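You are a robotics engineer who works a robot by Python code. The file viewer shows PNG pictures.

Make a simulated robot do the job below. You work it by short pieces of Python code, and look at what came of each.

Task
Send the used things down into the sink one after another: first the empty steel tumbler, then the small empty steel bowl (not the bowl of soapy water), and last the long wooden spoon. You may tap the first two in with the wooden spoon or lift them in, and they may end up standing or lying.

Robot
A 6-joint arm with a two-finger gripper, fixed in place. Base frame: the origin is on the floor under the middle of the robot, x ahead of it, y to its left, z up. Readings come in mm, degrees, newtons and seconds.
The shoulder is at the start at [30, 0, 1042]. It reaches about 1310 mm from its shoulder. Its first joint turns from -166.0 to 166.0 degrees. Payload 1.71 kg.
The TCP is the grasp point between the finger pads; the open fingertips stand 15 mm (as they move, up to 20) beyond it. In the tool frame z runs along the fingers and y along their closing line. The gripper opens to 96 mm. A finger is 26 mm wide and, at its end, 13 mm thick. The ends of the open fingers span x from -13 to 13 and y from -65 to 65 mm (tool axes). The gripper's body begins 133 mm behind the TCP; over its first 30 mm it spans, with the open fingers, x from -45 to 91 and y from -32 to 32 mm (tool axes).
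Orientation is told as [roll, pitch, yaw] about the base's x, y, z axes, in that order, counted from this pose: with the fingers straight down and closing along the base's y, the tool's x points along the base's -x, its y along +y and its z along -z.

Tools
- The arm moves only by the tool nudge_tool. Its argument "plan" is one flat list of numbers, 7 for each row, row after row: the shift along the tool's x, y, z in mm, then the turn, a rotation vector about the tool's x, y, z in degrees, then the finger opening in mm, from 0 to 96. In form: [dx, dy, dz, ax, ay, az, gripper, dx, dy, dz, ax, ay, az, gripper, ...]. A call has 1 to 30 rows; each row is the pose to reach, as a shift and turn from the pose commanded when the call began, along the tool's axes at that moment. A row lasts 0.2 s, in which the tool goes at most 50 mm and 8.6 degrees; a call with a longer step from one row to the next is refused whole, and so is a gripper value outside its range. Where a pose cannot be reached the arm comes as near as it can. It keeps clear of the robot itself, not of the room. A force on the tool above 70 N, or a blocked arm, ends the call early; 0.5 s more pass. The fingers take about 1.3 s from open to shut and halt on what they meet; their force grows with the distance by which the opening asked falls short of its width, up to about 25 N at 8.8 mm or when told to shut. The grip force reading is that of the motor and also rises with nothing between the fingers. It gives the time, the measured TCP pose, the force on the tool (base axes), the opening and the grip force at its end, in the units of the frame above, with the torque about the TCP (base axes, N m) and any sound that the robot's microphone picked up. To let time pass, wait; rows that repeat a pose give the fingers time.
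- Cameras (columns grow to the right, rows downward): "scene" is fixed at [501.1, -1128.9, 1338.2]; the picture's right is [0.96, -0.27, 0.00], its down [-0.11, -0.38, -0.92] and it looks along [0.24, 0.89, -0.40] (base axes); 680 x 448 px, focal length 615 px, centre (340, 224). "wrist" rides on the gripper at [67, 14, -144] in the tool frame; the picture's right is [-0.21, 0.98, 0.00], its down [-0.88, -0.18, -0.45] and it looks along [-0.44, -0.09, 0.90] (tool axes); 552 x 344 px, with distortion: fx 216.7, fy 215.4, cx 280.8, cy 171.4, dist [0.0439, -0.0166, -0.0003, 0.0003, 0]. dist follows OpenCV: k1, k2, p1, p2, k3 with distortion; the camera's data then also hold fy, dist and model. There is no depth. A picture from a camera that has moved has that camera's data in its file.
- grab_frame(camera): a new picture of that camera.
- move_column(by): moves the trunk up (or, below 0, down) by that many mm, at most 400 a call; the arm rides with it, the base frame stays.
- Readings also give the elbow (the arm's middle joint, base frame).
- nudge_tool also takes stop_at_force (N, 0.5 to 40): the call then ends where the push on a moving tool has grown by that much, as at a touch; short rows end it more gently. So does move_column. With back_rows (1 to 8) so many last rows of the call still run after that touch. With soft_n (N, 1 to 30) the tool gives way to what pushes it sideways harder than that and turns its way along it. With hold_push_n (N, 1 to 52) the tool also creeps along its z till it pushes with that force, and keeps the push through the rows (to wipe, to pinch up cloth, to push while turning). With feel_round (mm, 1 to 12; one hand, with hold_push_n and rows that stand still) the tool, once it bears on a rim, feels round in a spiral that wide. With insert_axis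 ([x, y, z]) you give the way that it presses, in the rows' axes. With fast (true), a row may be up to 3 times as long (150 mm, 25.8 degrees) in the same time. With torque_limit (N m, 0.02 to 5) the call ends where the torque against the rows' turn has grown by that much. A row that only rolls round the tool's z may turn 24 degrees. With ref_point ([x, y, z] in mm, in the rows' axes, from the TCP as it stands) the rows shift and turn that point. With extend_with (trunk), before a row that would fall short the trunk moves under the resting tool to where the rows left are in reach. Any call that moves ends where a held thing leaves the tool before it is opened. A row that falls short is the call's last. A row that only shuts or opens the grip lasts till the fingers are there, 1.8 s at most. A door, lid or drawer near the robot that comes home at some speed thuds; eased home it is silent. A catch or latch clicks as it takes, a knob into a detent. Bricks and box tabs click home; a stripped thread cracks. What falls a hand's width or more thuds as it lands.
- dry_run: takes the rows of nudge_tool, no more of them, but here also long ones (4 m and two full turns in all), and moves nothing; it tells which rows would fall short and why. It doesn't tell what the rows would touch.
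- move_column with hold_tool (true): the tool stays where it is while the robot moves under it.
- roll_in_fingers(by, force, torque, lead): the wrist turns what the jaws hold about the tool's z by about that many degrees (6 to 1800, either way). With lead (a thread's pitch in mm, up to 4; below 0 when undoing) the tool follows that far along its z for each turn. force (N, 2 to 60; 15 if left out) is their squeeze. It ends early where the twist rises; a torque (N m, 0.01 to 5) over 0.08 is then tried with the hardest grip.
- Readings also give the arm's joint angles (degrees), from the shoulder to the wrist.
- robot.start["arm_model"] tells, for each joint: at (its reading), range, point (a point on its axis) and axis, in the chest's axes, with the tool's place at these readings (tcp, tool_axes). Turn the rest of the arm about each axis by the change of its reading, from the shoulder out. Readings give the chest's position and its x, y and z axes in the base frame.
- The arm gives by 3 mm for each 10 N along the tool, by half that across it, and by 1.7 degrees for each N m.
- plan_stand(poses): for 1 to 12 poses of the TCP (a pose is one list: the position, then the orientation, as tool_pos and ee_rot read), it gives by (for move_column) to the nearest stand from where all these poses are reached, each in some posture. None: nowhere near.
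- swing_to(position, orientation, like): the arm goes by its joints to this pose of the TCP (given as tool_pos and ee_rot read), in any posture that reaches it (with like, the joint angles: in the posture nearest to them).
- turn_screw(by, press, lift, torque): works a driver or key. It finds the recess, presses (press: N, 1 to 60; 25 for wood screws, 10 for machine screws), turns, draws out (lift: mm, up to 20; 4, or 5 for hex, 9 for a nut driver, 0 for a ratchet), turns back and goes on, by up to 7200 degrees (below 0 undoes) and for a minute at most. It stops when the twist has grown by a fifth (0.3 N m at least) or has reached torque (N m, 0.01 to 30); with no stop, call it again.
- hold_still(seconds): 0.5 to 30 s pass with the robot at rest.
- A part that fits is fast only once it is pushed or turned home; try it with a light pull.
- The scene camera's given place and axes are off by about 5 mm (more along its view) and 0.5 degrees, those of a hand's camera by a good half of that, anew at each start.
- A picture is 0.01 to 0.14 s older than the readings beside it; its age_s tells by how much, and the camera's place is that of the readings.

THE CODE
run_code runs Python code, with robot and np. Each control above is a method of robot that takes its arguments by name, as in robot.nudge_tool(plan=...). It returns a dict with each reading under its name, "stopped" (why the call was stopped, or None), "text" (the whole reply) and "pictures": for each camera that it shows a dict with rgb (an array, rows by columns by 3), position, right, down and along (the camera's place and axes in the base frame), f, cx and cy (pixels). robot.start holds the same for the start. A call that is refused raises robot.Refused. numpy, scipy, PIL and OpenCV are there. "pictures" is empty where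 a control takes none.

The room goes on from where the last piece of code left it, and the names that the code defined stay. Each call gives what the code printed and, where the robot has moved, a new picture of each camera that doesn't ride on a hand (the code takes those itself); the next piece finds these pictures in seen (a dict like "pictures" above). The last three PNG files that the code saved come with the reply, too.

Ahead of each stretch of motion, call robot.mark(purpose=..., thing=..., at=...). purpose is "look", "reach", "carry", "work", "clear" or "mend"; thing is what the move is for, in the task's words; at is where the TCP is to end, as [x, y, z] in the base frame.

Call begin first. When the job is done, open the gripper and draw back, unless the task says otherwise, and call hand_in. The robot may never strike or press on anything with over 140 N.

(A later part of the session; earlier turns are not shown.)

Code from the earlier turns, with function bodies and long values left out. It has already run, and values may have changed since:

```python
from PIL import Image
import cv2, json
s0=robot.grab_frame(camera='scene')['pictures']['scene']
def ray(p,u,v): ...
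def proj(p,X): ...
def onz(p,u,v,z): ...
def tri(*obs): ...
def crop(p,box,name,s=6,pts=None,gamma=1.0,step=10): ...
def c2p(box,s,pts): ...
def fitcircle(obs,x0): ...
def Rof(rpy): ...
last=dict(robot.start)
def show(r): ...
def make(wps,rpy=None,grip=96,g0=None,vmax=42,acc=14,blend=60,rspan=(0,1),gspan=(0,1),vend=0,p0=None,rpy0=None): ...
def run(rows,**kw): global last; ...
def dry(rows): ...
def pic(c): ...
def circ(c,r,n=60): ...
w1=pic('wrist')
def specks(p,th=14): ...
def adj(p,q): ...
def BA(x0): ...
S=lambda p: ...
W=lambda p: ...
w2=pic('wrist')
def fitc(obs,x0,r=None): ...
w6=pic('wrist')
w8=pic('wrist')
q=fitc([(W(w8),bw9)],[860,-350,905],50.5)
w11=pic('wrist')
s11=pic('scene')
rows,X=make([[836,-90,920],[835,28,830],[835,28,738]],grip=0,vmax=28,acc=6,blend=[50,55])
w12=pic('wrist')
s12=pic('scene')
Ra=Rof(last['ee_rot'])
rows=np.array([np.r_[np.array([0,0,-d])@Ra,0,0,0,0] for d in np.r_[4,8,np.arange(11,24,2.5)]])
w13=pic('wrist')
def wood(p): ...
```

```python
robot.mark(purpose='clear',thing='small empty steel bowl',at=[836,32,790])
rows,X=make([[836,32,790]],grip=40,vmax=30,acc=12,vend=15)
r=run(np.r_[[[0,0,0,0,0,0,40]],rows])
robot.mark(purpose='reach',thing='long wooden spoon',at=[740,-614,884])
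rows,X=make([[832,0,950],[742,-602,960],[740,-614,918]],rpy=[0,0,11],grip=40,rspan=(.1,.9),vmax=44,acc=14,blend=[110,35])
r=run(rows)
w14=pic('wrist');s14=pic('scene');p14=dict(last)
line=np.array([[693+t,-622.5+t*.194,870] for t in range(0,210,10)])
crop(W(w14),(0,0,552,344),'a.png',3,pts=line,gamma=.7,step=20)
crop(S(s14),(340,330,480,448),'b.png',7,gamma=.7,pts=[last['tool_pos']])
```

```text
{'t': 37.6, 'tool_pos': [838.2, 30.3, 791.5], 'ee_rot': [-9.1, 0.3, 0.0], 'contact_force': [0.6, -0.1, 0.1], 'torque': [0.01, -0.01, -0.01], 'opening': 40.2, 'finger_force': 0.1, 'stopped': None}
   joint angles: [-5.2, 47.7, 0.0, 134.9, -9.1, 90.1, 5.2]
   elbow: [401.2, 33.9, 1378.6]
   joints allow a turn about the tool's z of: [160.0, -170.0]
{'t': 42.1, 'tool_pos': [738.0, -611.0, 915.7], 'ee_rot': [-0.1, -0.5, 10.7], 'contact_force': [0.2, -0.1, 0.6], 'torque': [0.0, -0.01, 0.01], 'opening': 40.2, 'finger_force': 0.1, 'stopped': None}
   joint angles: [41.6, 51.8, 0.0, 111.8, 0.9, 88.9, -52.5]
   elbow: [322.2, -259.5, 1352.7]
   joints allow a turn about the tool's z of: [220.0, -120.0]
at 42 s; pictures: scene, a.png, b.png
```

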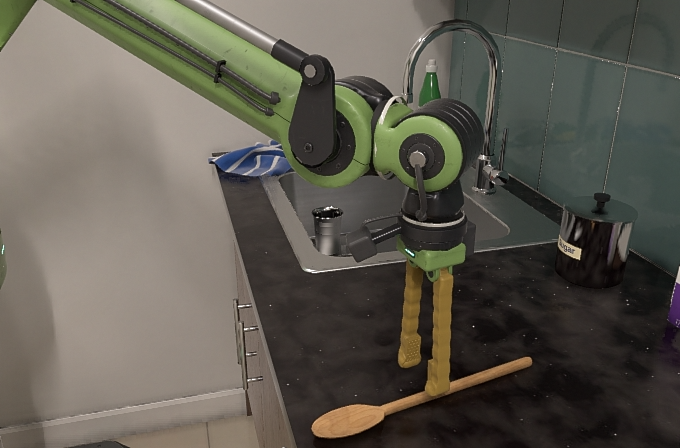

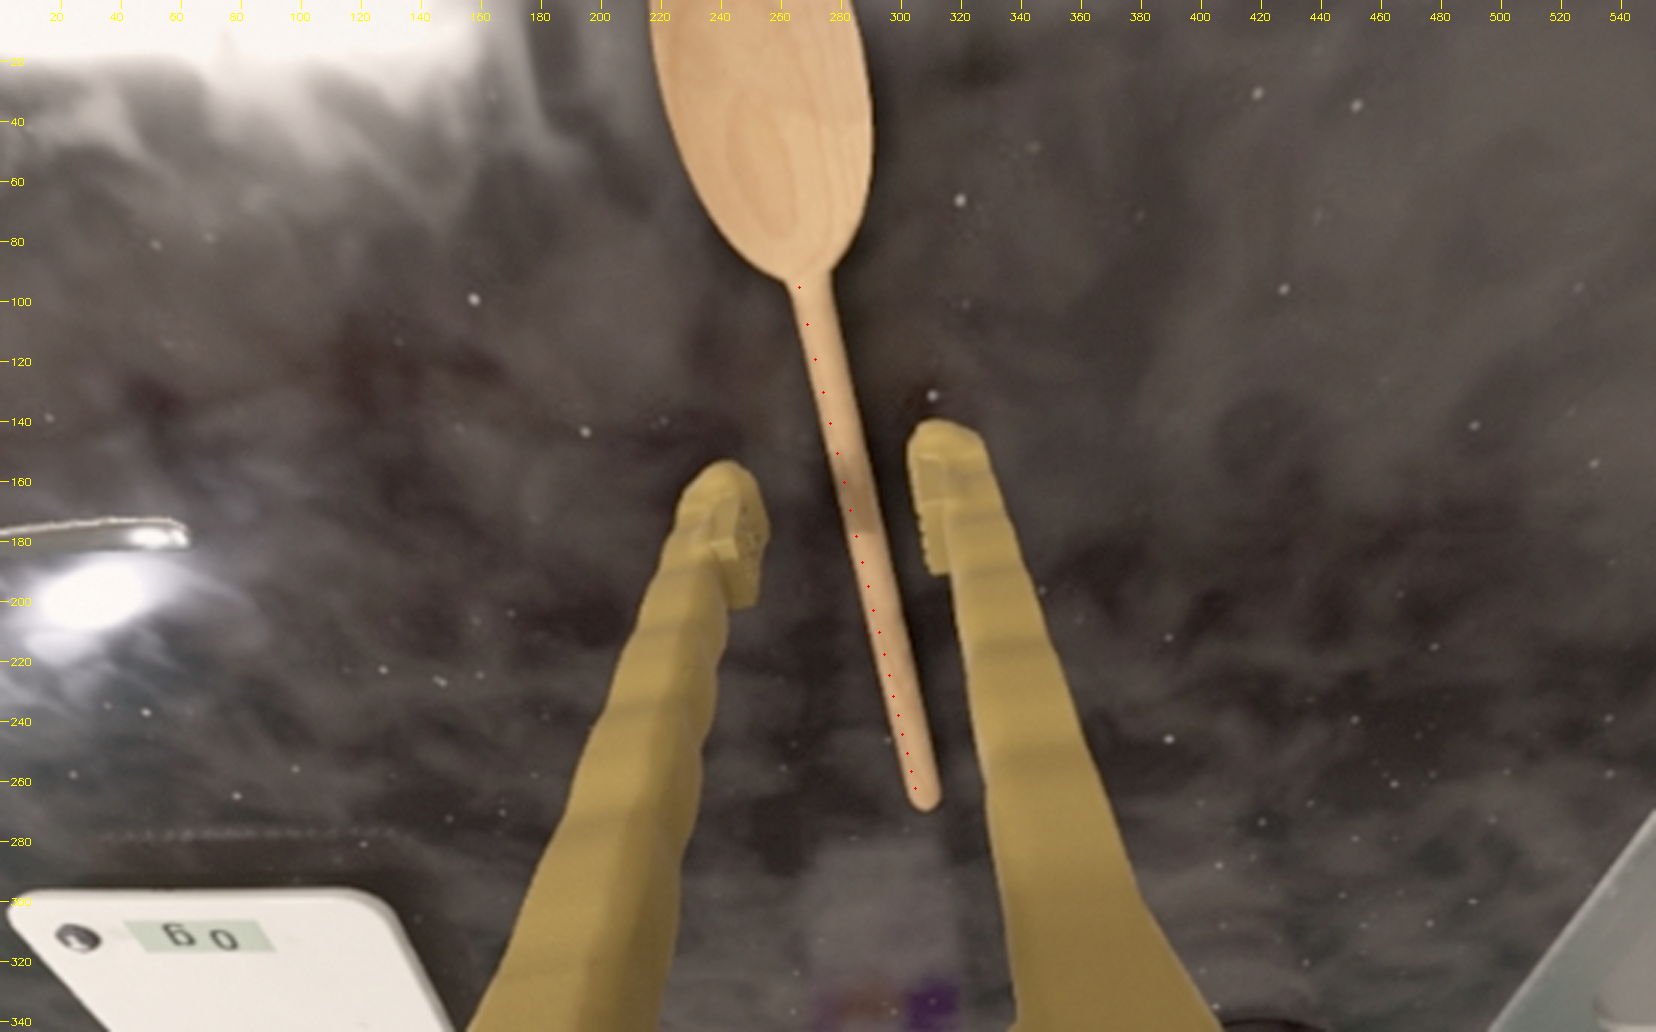

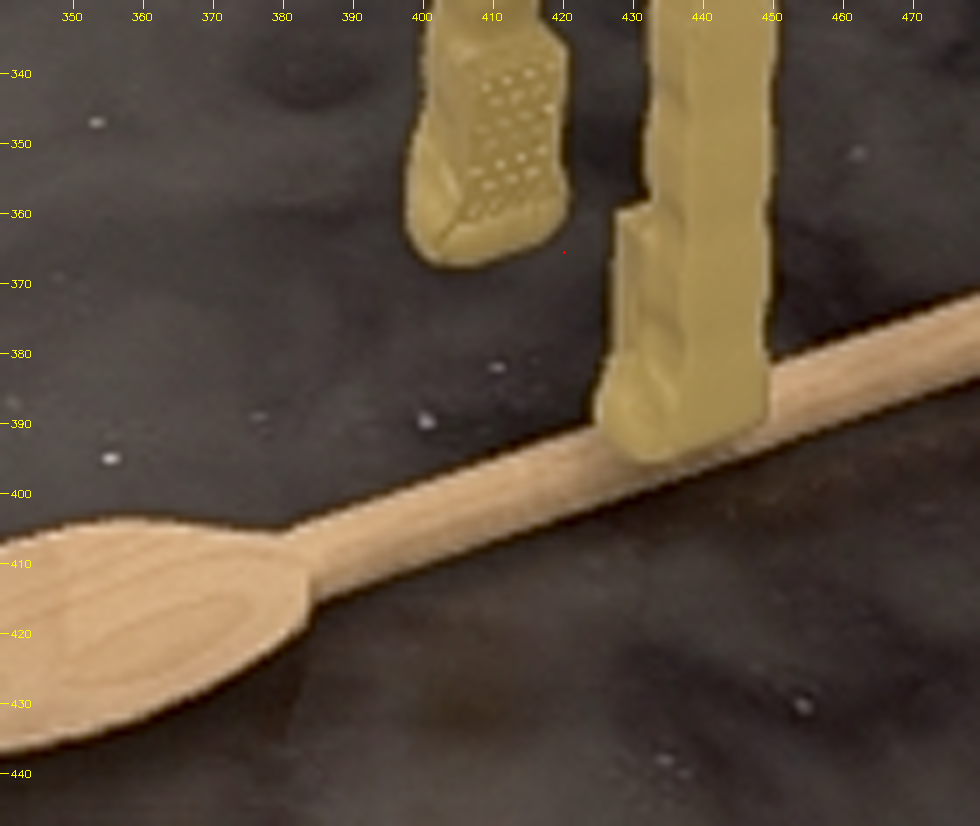

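```python
A=specks(w14,12);B=specks(s0,12)
PB=np.array([onz(S(s0),u,v,863.6) for u,v,_ in B])
out=[]
for u,v,_ in A:
    X=onz(W(w14),u,v,863.6);d=np.linalg.norm(PB-X,axis=1);i=d.argmin()
    if d[i]<8:
        Y,e=tri((W(w14),u,v),(S(s0),*B[i][:2]));out.append(Y);print(Y,e,X-PB[i])
print(np.median(out,0))
print('handle',[onz(W(w14),u/3-.5,v/3-.5,870) for u,v in[(813,300),(835,400),(858,500),(903,700),(924,795)]])
print('end',tri((W(w14),308.3,268.5),(S(s0),531,361)),'neck',tri((W(w14),269,91.5),(S(s0),383,410.5)))
T=np.array(p14['tool_pos']);Ra=Rof(p14['ee_rot'])
for zz in(13,15,17,19):
    print(zz,proj(S(s14),[T+Ra@[x,y,zz] for x,y in[(11,-31),(-11,-31),(11,24),(-11,24)]]).ravel())
```

```text
[ 650.6 -505.2  863.8] [0.6, 0.6] [-1.   0.7  0. ]
[ 653.9 -479.7  863.6] [0.6, 0.6] [-0.9  1.   0. ]
[ 672.7 -578.   863.4] [0.5, 0.5] [-0.8  0.5  0. ]
[ 698.2 -483.9  862.6] [0.5, 0.5] [-0.6  1.2 -0. ]
[ 727.1 -582.9  863.1] [0.4, 0.4] [-0.7  0.5  0. ]
[ 734.1 -668.   863. ] [0.4, 0.4] [-0.7  0.8  0. ]
[ 741.  -412.7  861.7] [0.4, 0.4] [-0.5  1.2  0. ]
[ 755.  -368.9  861.2] [0.4, 0.4] [-0.5  1.1  0. ]
[ 873.1 -480.7  863. ] [0.2, 0.2] [0.3 0.7 0. ]
[ 932.9 -388.1  862.6] [0.4, 0.4] [0.7 1.8 0. ]
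[ 951.5 -442.7  862.5] [0.3, 0.3] [0.3 1.5 0. ]
[ 977.2 -320.1  862.5] [0.6, 0.6] [0.9 2.3 0. ]
[ 992.9 -334.5  863.5] [0.2, 0.2] [0.4 0.7 0. ]
[1026.8 -382.4  861.9] [0.5, 0.5] [0.3 2.3 0. ]
[1068.3 -589.7  864. ] [0.3, 0.3] [1.4 0.2 0. ]
[ 755.  -479.7  863. ]
handle [array([ 696.4, -618.7,  870. ]), array([ 725.5, -613.2,  870. ]), array([ 759.3, -606.5,  870. ]), array([ 845. , -589.9,  870. ]), array([ 896.9, -580. ,  870. ])]
end (array([ 903.9, -578.9,  868.6]), [1.3, 1.3]) neck (array([ 691.2, -620. ,  870.6]), [1.3, 1.3])
13 [426.8 394.2 443.8 388.2 400.1 366.1 416.4 360.9]
15 [426.7 395.6 443.7 389.7 400.  367.6 416.3 362.3]
17 [426.6 397.1 443.5 391.2 400.  369.  416.2 363.7]
19 [426.5 398.6 443.4 392.6 399.9 370.4 416.1 365.2]
at 42 s; pictures: none, as the robot has not moved
```

```python
rows,X=make([[739,-610.7,880.5]],rpy=[0,0,11],grip=30,vmax=5,acc=5)
r=run(rows,stop_at_force=3)
w15=pic('wrist');s15=pic('scene')
crop(w15,(180,90,380,260),'a.png',5,gamma=.7,step=20)
crop(S(s15),(360,350,480,448),'b.png',8,gamma=.6)
```

```text
{'t': 44.1, 'tool_pos': [738.7, -611.9, 881.0], 'ee_rot': [0.1, 0.1, 11.3], 'contact_force': [1.0, -0.2, 0.8], 'torque': [0.0, 0.03, -0.03], 'opening': 30.1, 'finger_force': 0.0, 'stopped': None}
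   joint angles: [41.5, 53.9, 0.0, 114.6, 0.6, 89.4, -52.9]
   elbow: [330.0, -269.0, 1336.7]
   joints allow a turn about the tool's z of: [220.0, -120.0]
at 44 s; pictures: scene, a.png, b.png
```

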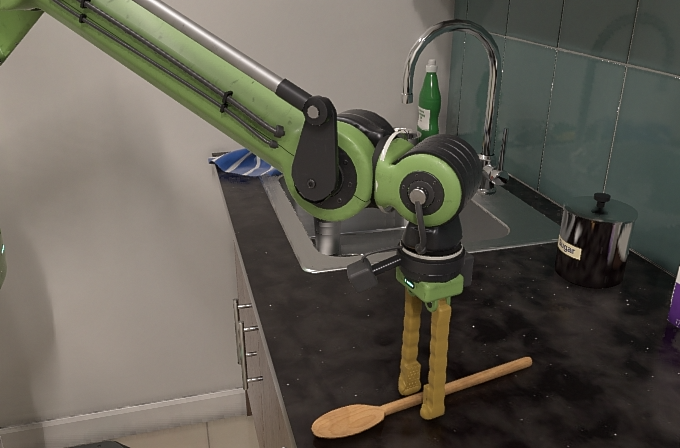

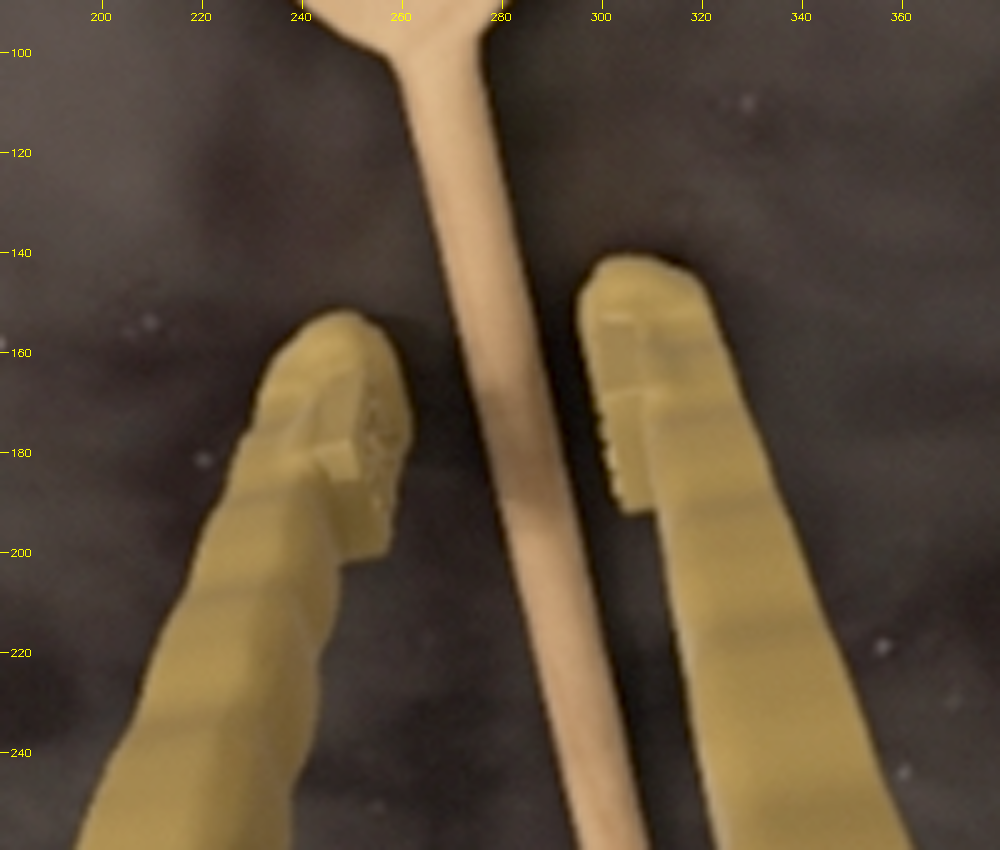

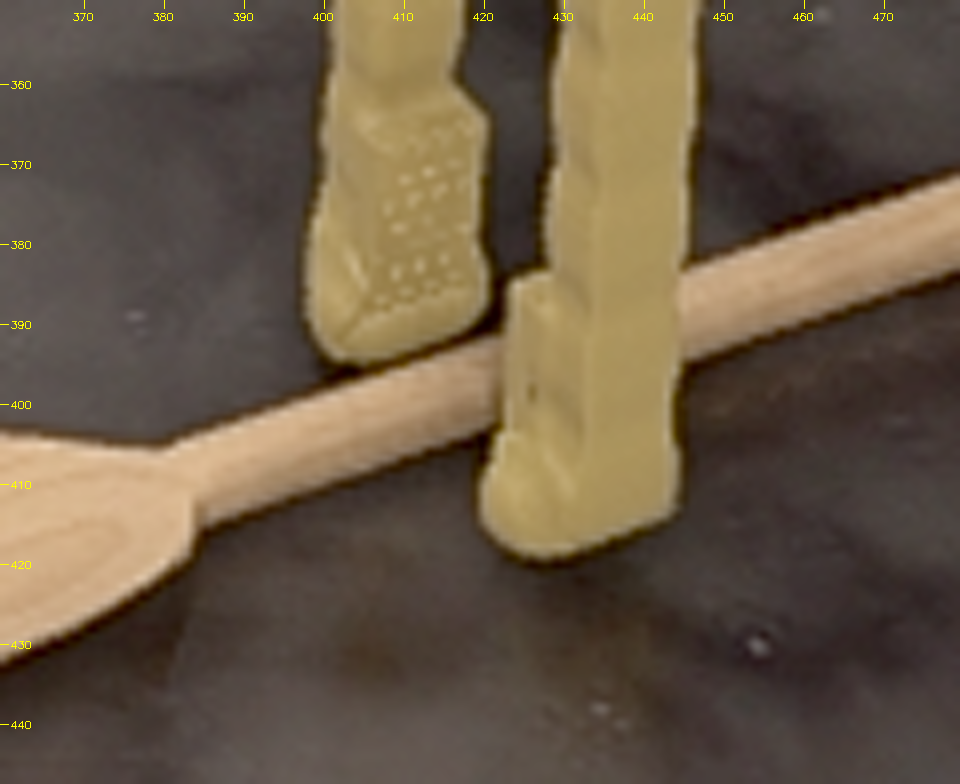

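```python
T=np.array(last['tool_pos']);Ra=Rof(last['ee_rot'])
def onplane(p,u,v,yt):
    o,d=ray(p,u,v);n=Ra[:,1];t=((T+n*yt-o)@n)/(d@n);return o+t*d
print('pad low edge',onplane(S(s15),411,387.8,15),'tip',onplane(S(s15),411,393.8,20))
print('handle',onplane(S(s15),414,399,1.3),'near tip',onplane(S(s15),437,416.8,-28))
```

```text
pad low edge [ 734.5 -597.4  875.5] tip [ 737.4 -591.7  861.8]
handle [ 732.7 -611.7  871.1] near tip [ 750.  -638.2  863.6]
at 44 s; pictures: none, as the robot has not moved
```

```python
r=run([[0,0,0,0,0,0,0]])
w16=pic('wrist');s16=pic('scene')
if 7<r['opening']<17:
    robot.mark(purpose='carry',thing='long wooden spoon',at=[885,-125,711])
    rows,X=make([np.array(last['tool_pos'])+[0,0,25]],grip=0,vmax=8,acc=4)
    r=run(rows)
w17=pic('wrist');s17=pic('scene')
Image.fromarray(np.concatenate([p['rgb'][:,170:390] for p in(w16,w17)],1)).resize((1320,1032),Image.BICUBIC).save('a.png')
crop(S(s17),(300,320,560,448),'b.png',5,gamma=.6)
```

```text
{'t': 45.0, 'tool_pos': [736.9, -611.6, 880.5], 'ee_rot': [0.1, 0.2, 11.3], 'contact_force': [0.1, 0.9, -0.1], 'torque': [-0.02, 0.03, 0.0], 'opening': 10.8, 'finger_force': 24.7, 'stopped': None}
   mean force: [0.12, 0.09, 0.1]
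   joint angles: [41.6, 54.0, 0.0, 114.6, 0.6, 89.4, -52.9]
   elbow: [330.0, -269.0, 1336.7]
   joints allow a turn about the tool's z of: [220.0, -120.0]
{'t': 46.5, 'tool_pos': [738.0, -611.0, 905.5], 'ee_rot': [0.1, 0.2, 11.3], 'contact_force': [-0.2, 0.0, -0.6], 'torque': [0.03, 0.01, 0.02], 'opening': 10.8, 'finger_force': 24.6, 'stopped': None}
   joint angles: [41.6, 52.5, 0.0, 112.5, 0.6, 89.4, -52.9]
   elbow: [327.7, -262.1, 1343.6]
   joints allow a turn about the tool's z of: [220.0, -120.0]
at 47 s; pictures: scene, a.png, b.png
```

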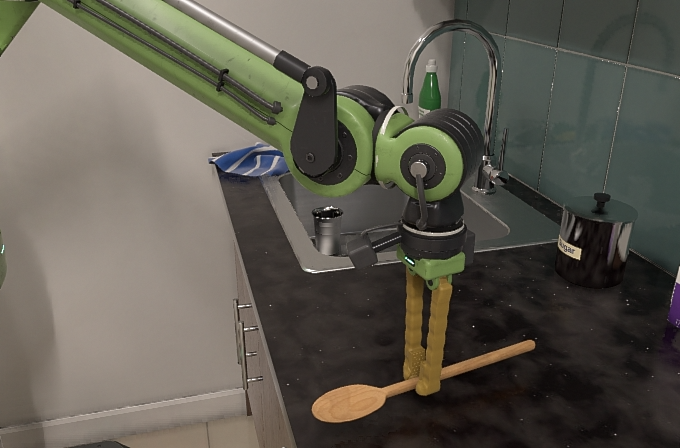

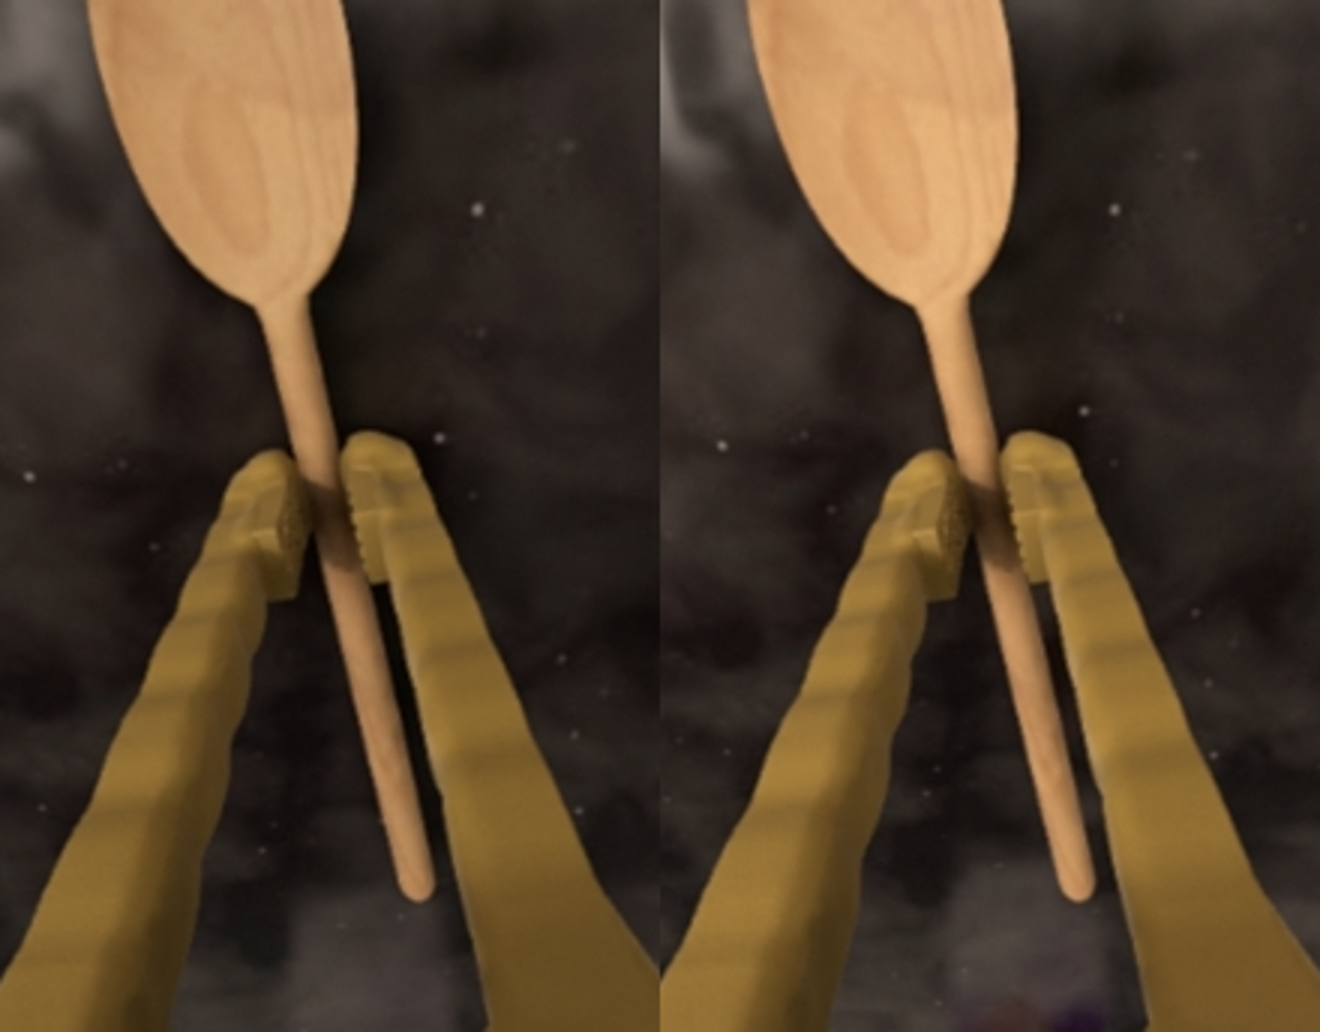

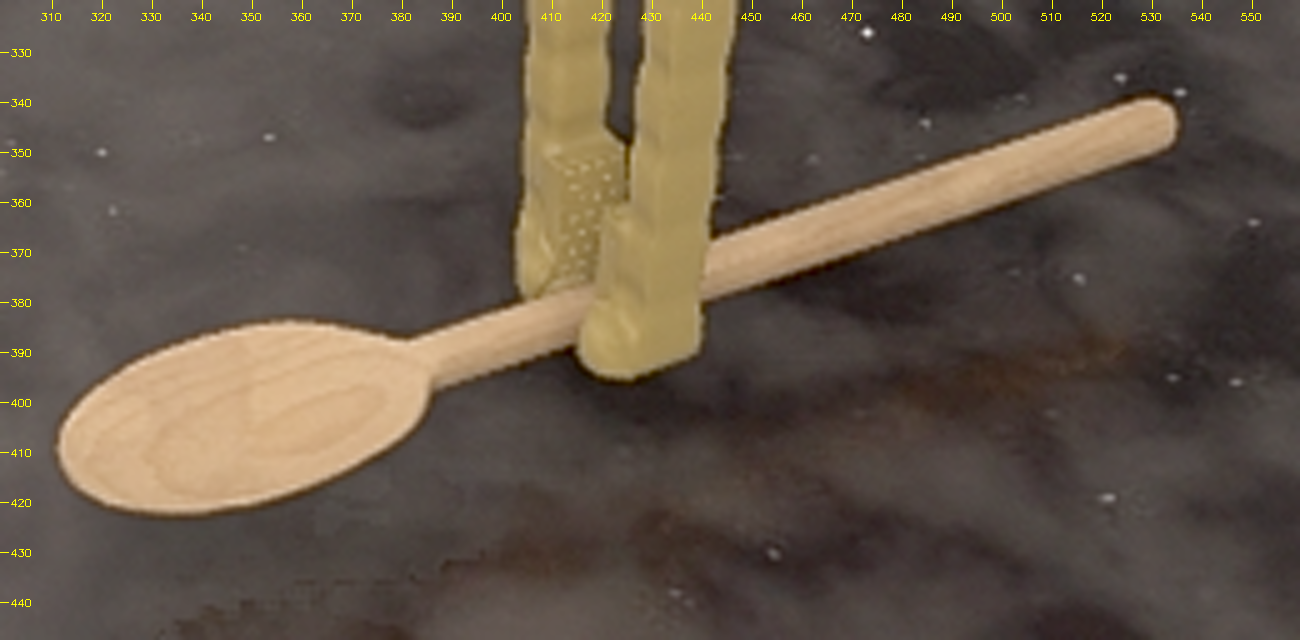

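```python
for uv in[(130,330),(250,490),(400,700),(530,880),(700,900),(1200,920),(1430,920),(700,90),(400,165),(190,225)]:
    print(onz(W(w12),uv[0]/3,uv[1]/3,693.5))
for uv in[(695,130),(750,370),(850,780),(940,845),(1300,880)]:
    print('rim',onz(W(w8),uv[0]/3,uv[1]/3,866))
c=np.array([885,-112]);a=np.radians(20);d=np.array([np.cos(a),np.sin(a)]);n=np.array([-d[1],d[0]])
print('tip',c-131*d,'head sides',c-90*d+27*n,c-90*d-27*n,'end',c+170*d,'bowl gap',(np.array([836,-17])-c)@n-51,'cam',c-91*d-35*n)
rows,X=make([[765,-520,925],[885,-112,925],[885,-112,724]],rpy=[0,0,20],grip=0,vmax=36,acc=8,blend=[60,55],rspan=(.05,.65))
print(len(rows));print(X[12:]);dry(rows)
```

```text
[ 763.8 -212.   693.5]
[ 825.  -207.1  693.5]
[ 930.6 -202.6  693.5]
[1056.  -194.6  693.5]
[1070.5 -102.4  693.5]
[1073.4  126.8  693.5]
[1067.9  207.3  693.5]
[741.    4.7 693.5]
[739.3 -86.  693.5]
[ 739.9 -164.6  693.5]
rim [ 753.3 -225.4  866. ]
rim [ 828.4 -228.9  866. ]
rim [1041.  -234.9  866. ]
rim [1085.5 -195.8  866. ]
rim [1088.6  -38.1  866. ]
tip [ 761.9 -156.8] head sides [ 791.2 -117.4] [ 809.7 -168.2] end [1044.7  -53.9] bowl gap 55.02978599761907 cam [ 811.5 -176. ]
24
[[ 847.3 -240.   925. ]
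 [ 857.4 -205.7  925. ]
 [ 867.5 -171.4  925. ]
 [ 877.4 -137.8  920. ]
 [ 884.  -115.4  894.4]
 [ 885.  -112.   859. ]
 [ 885.  -112.   823.3]
 [ 885.  -112.   787.5]
 [ 885.  -112.   759.7]
 [ 885.  -112.   739.9]
 [ 885.  -112.   728. ]
 [ 885.  -112.   724. ]]
every row is in reach
at 47 s; pictures: scene
```

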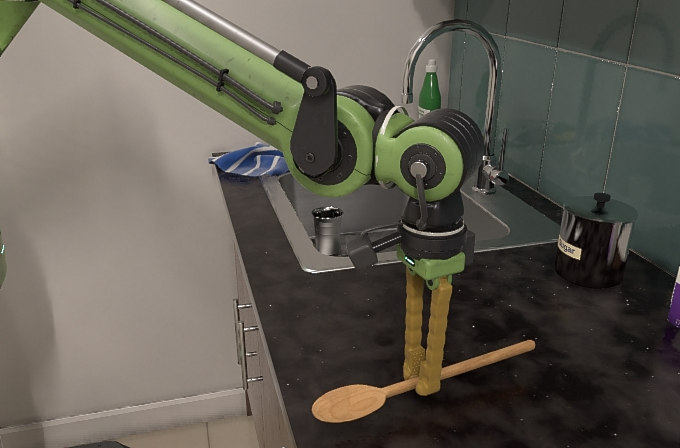

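```python
robot.mark(purpose='carry',thing='long wooden spoon',at=[885,-112,711])
r=run(rows)
if r['stopped'] is None and r['opening']>7:
    Ra=Rof(last['ee_rot'])
    rows=np.array([np.r_[np.array([0,0,-d])@Ra,0,0,0,0] for d in np.r_[4,7,np.arange(9,20,2)]])
    r=run(rows,stop_at_force=2.5)
w18=pic('wrist')
crop(w18,(0,0,552,344),'a.png',3,gamma=.8,step=20)
```

```text
{'t': 51.7, 'tool_pos': [884.9, -114.8, 724.2], 'ee_rot': [0.1, 0.2, 19.7], 'contact_force': [0.0, 0.8, -0.7], 'torque': [0.0, 0.0, -0.01], 'opening': 10.8, 'finger_force': 25.1, 'stopped': None}
   joint angles: [7.8, 57.2, 0.0, 134.5, 0.2, 89.3, -27.5]
   elbow: [446.6, -53.7, 1313.2]
   joints allow a turn about the tool's z of: [200.0, -140.0]
{'t': 53.7, 'tool_pos': [886.1, -114.4, 709.8], 'ee_rot': [0.1, 0.2, 19.7], 'contact_force': [-0.5, 0.0, 1.4], 'torque': [0.01, -0.04, -0.03], 'opening': 10.8, 'finger_force': 25.3, 'stopped': "stopped in row 7: the force on the tool changed by as much as was asked; the commanded pose now lies on the row's line, as far along as the tool got"}
   joint angles: [7.7, 58.4, 0.0, 135.3, 0.2, 89.3, -27.4]
   elbow: [450.7, -59.0, 1302.6]
   joints allow a turn about the tool's z of: [200.0, -140.0]
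   stopped in row 7: the force on the tool changed by as much as was asked; the commanded pose now lies on the row's line, as far along as the tool got
at 54 s; pictures: scene, a.png
```

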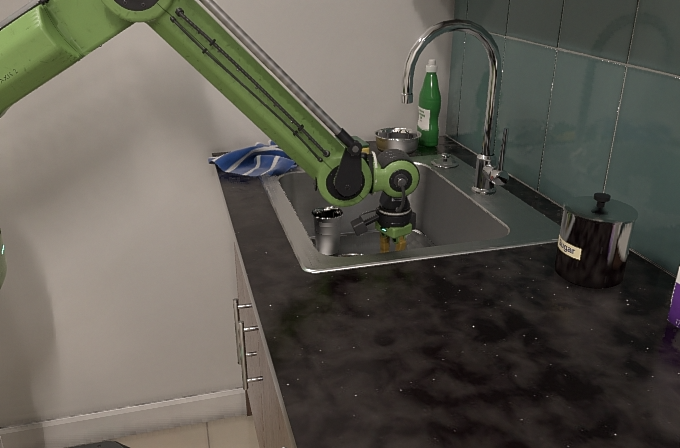

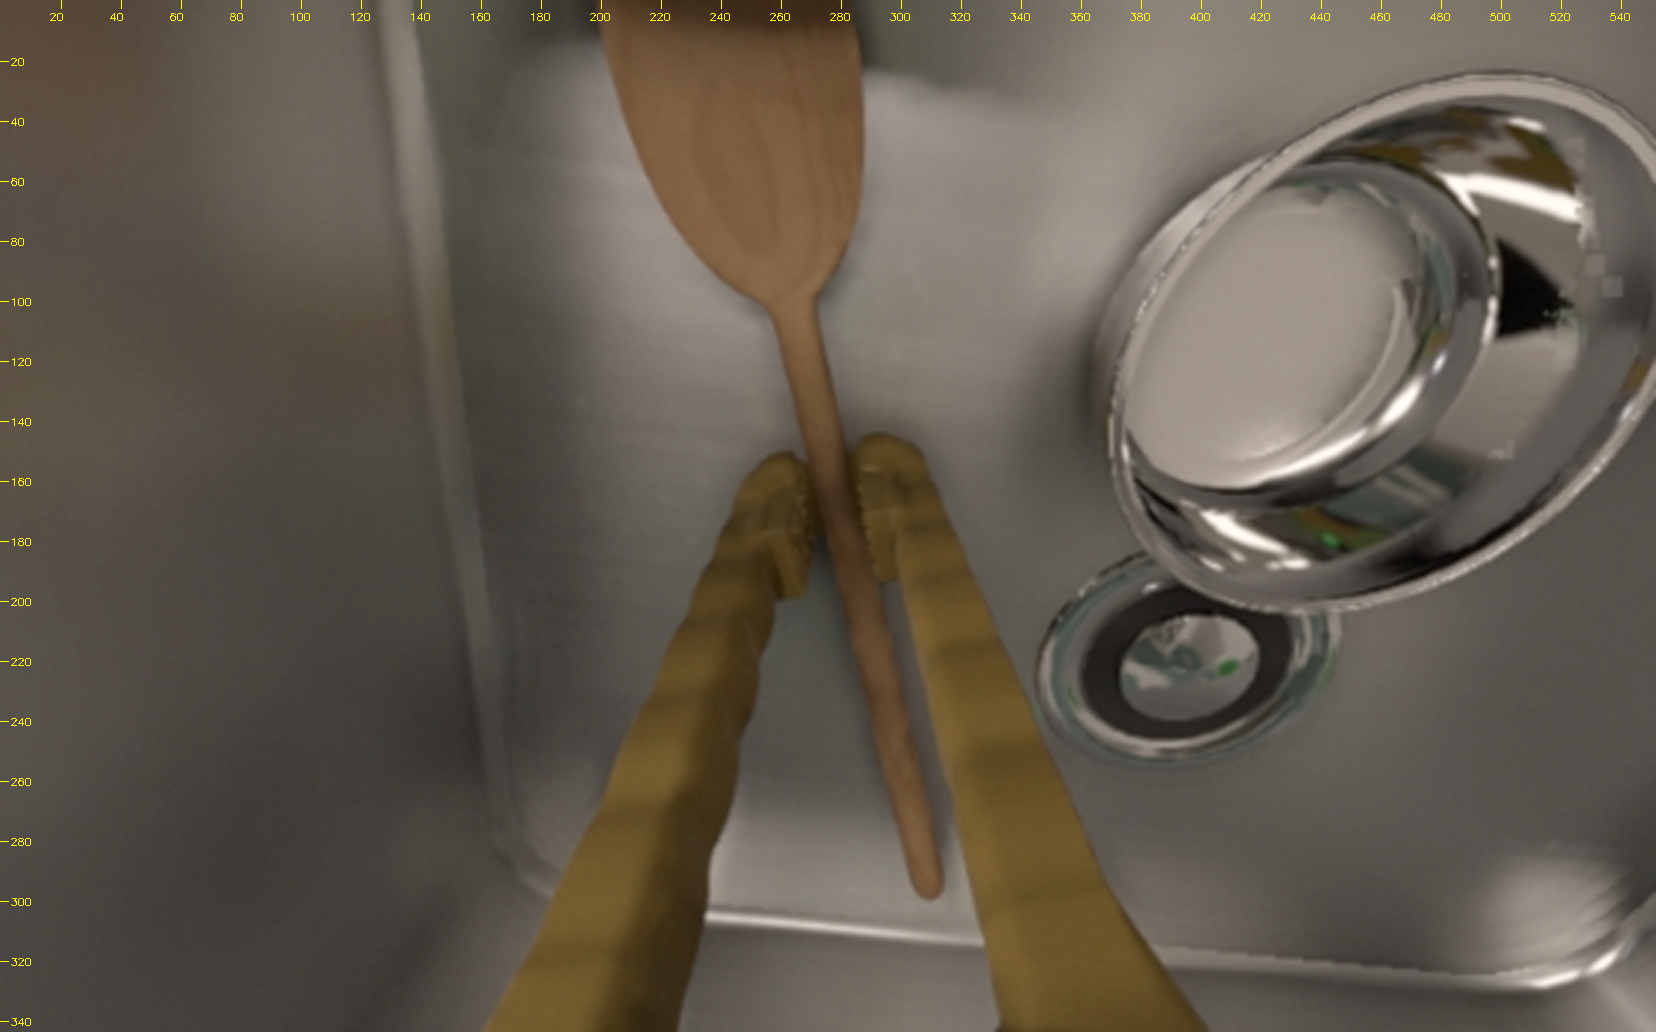

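```python
robot.mark(purpose='clear',thing='long wooden spoon',at=[740,-100,1060])
rows,X=make([[882,-114,880],[740,-100,1060]],grip=96,g0=40,gspan=(.2,.7),vmax=40,acc=12,blend=70)
r=run(np.r_[[[0,0,0,0,0,0,40]],rows])
w19=pic('wrist');s19=pic('scene')
crop(w19,(0,0,552,344),'a.png',3,gamma=.8,step=20)
Image.fromarray(np.concatenate([s19['rgb'],np.clip(np.abs(s19['rgb'].astype(int)-s0['rgb'])*3,0,255).astype(np.uint8)],1)).save('b.png')
```

```text
{'t': 57.6, 'tool_pos': [737.9, -97.9, 1060.2], 'ee_rot': [0.0, 0.1, 19.8], 'contact_force': [-0.5, -0.1, 0.6], 'torque': [0.0, 0.02, -0.03], 'opening': 95.6, 'finger_force': 0.1, 'stopped': None}
   joint angles: [8.1, 20.4, 0.0, 113.9, 0.1, 89.2, -27.8]
   elbow: [202.7, -27.0, 1510.8]
   joints allow a turn about the tool's z of: [200.0, -140.0]
at 58 s; pictures: scene, a.png, b.png
```

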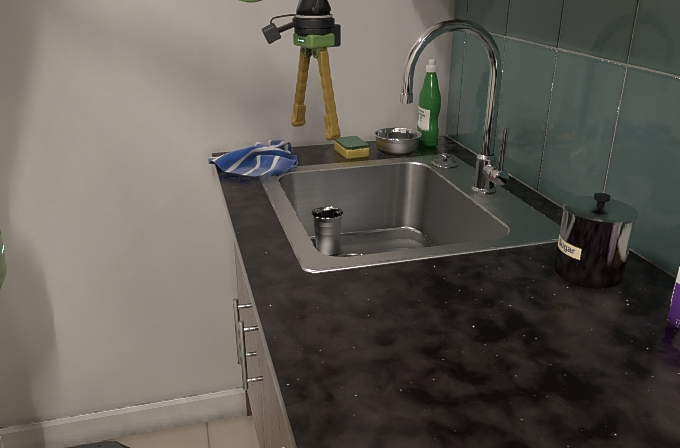

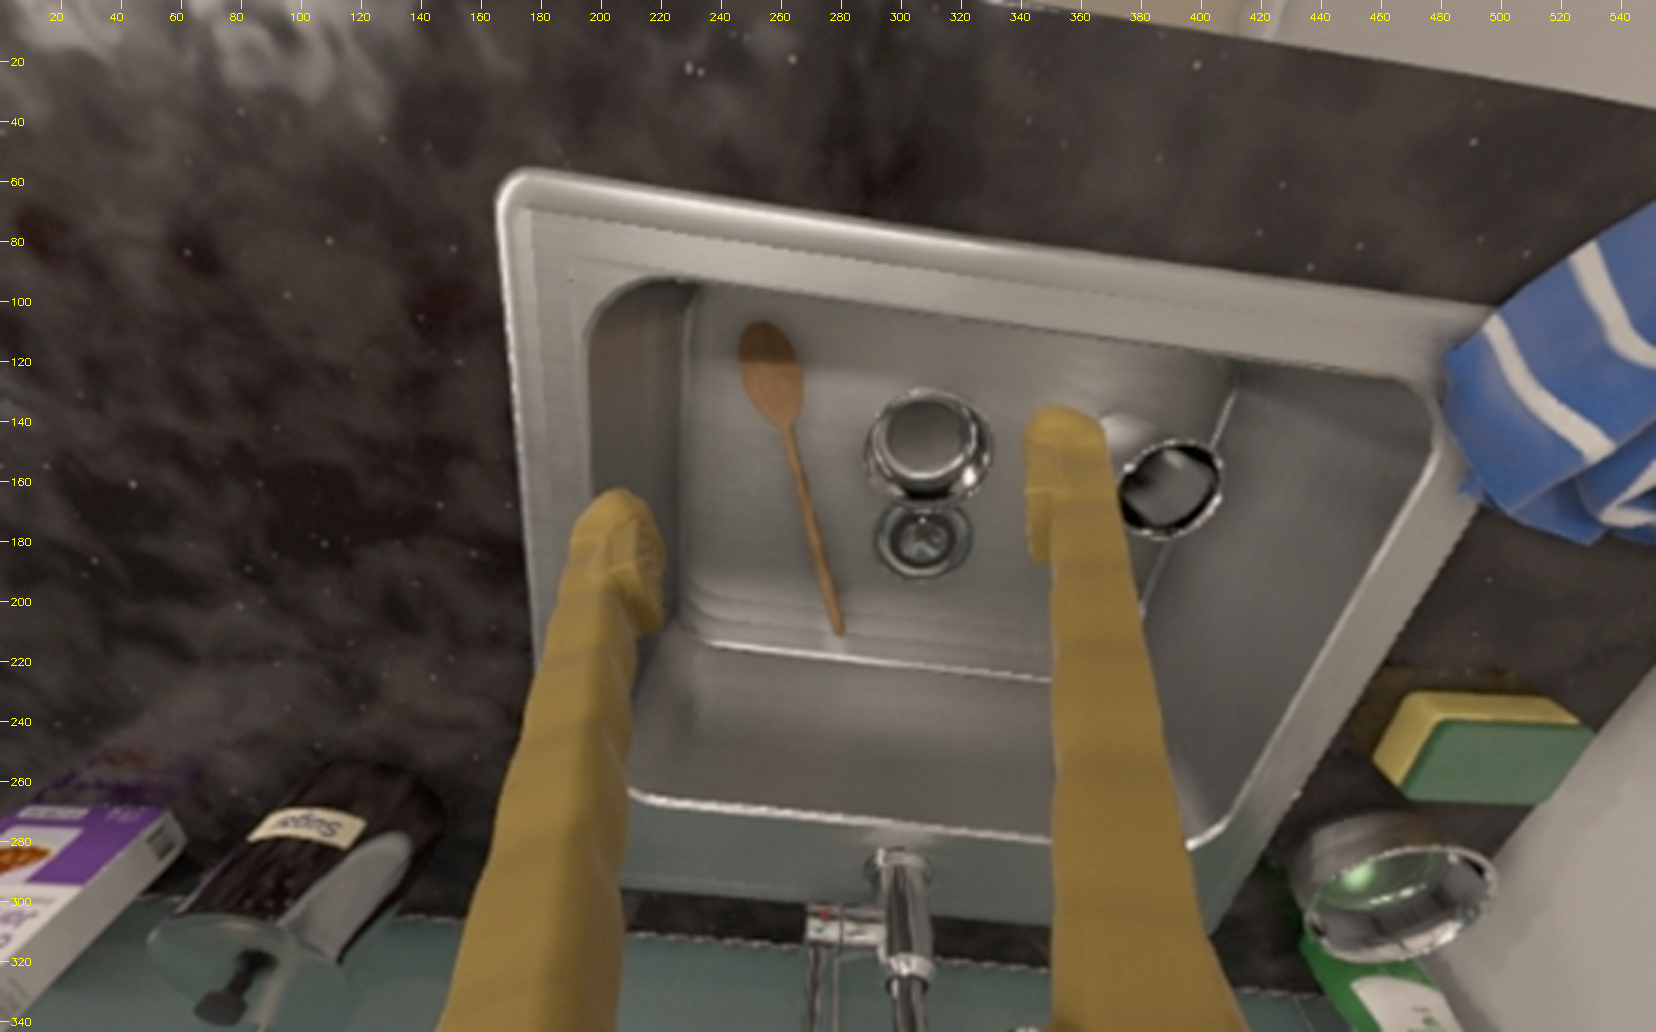

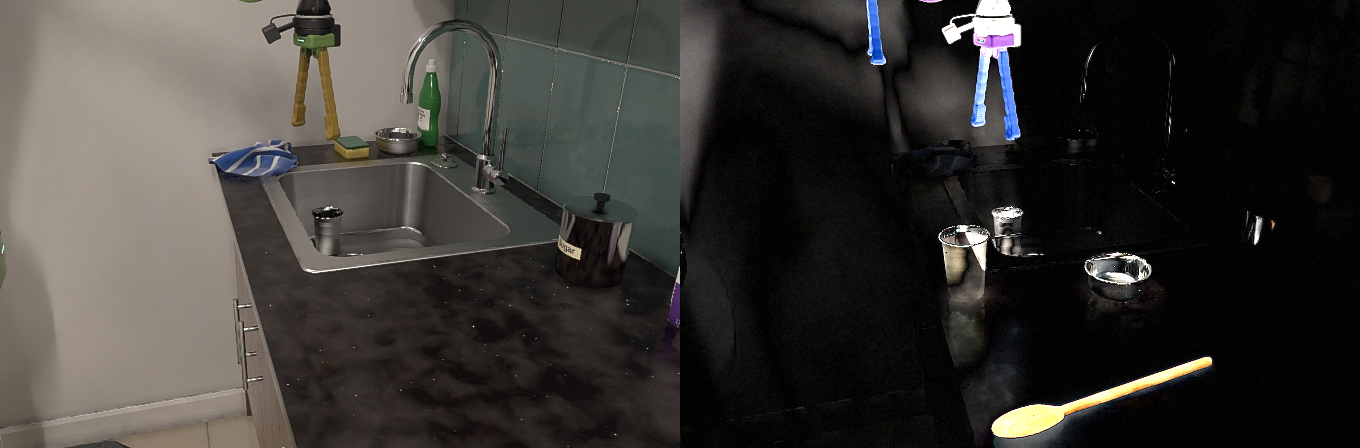

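Request:
hand_in()

```text
Handed in.
```

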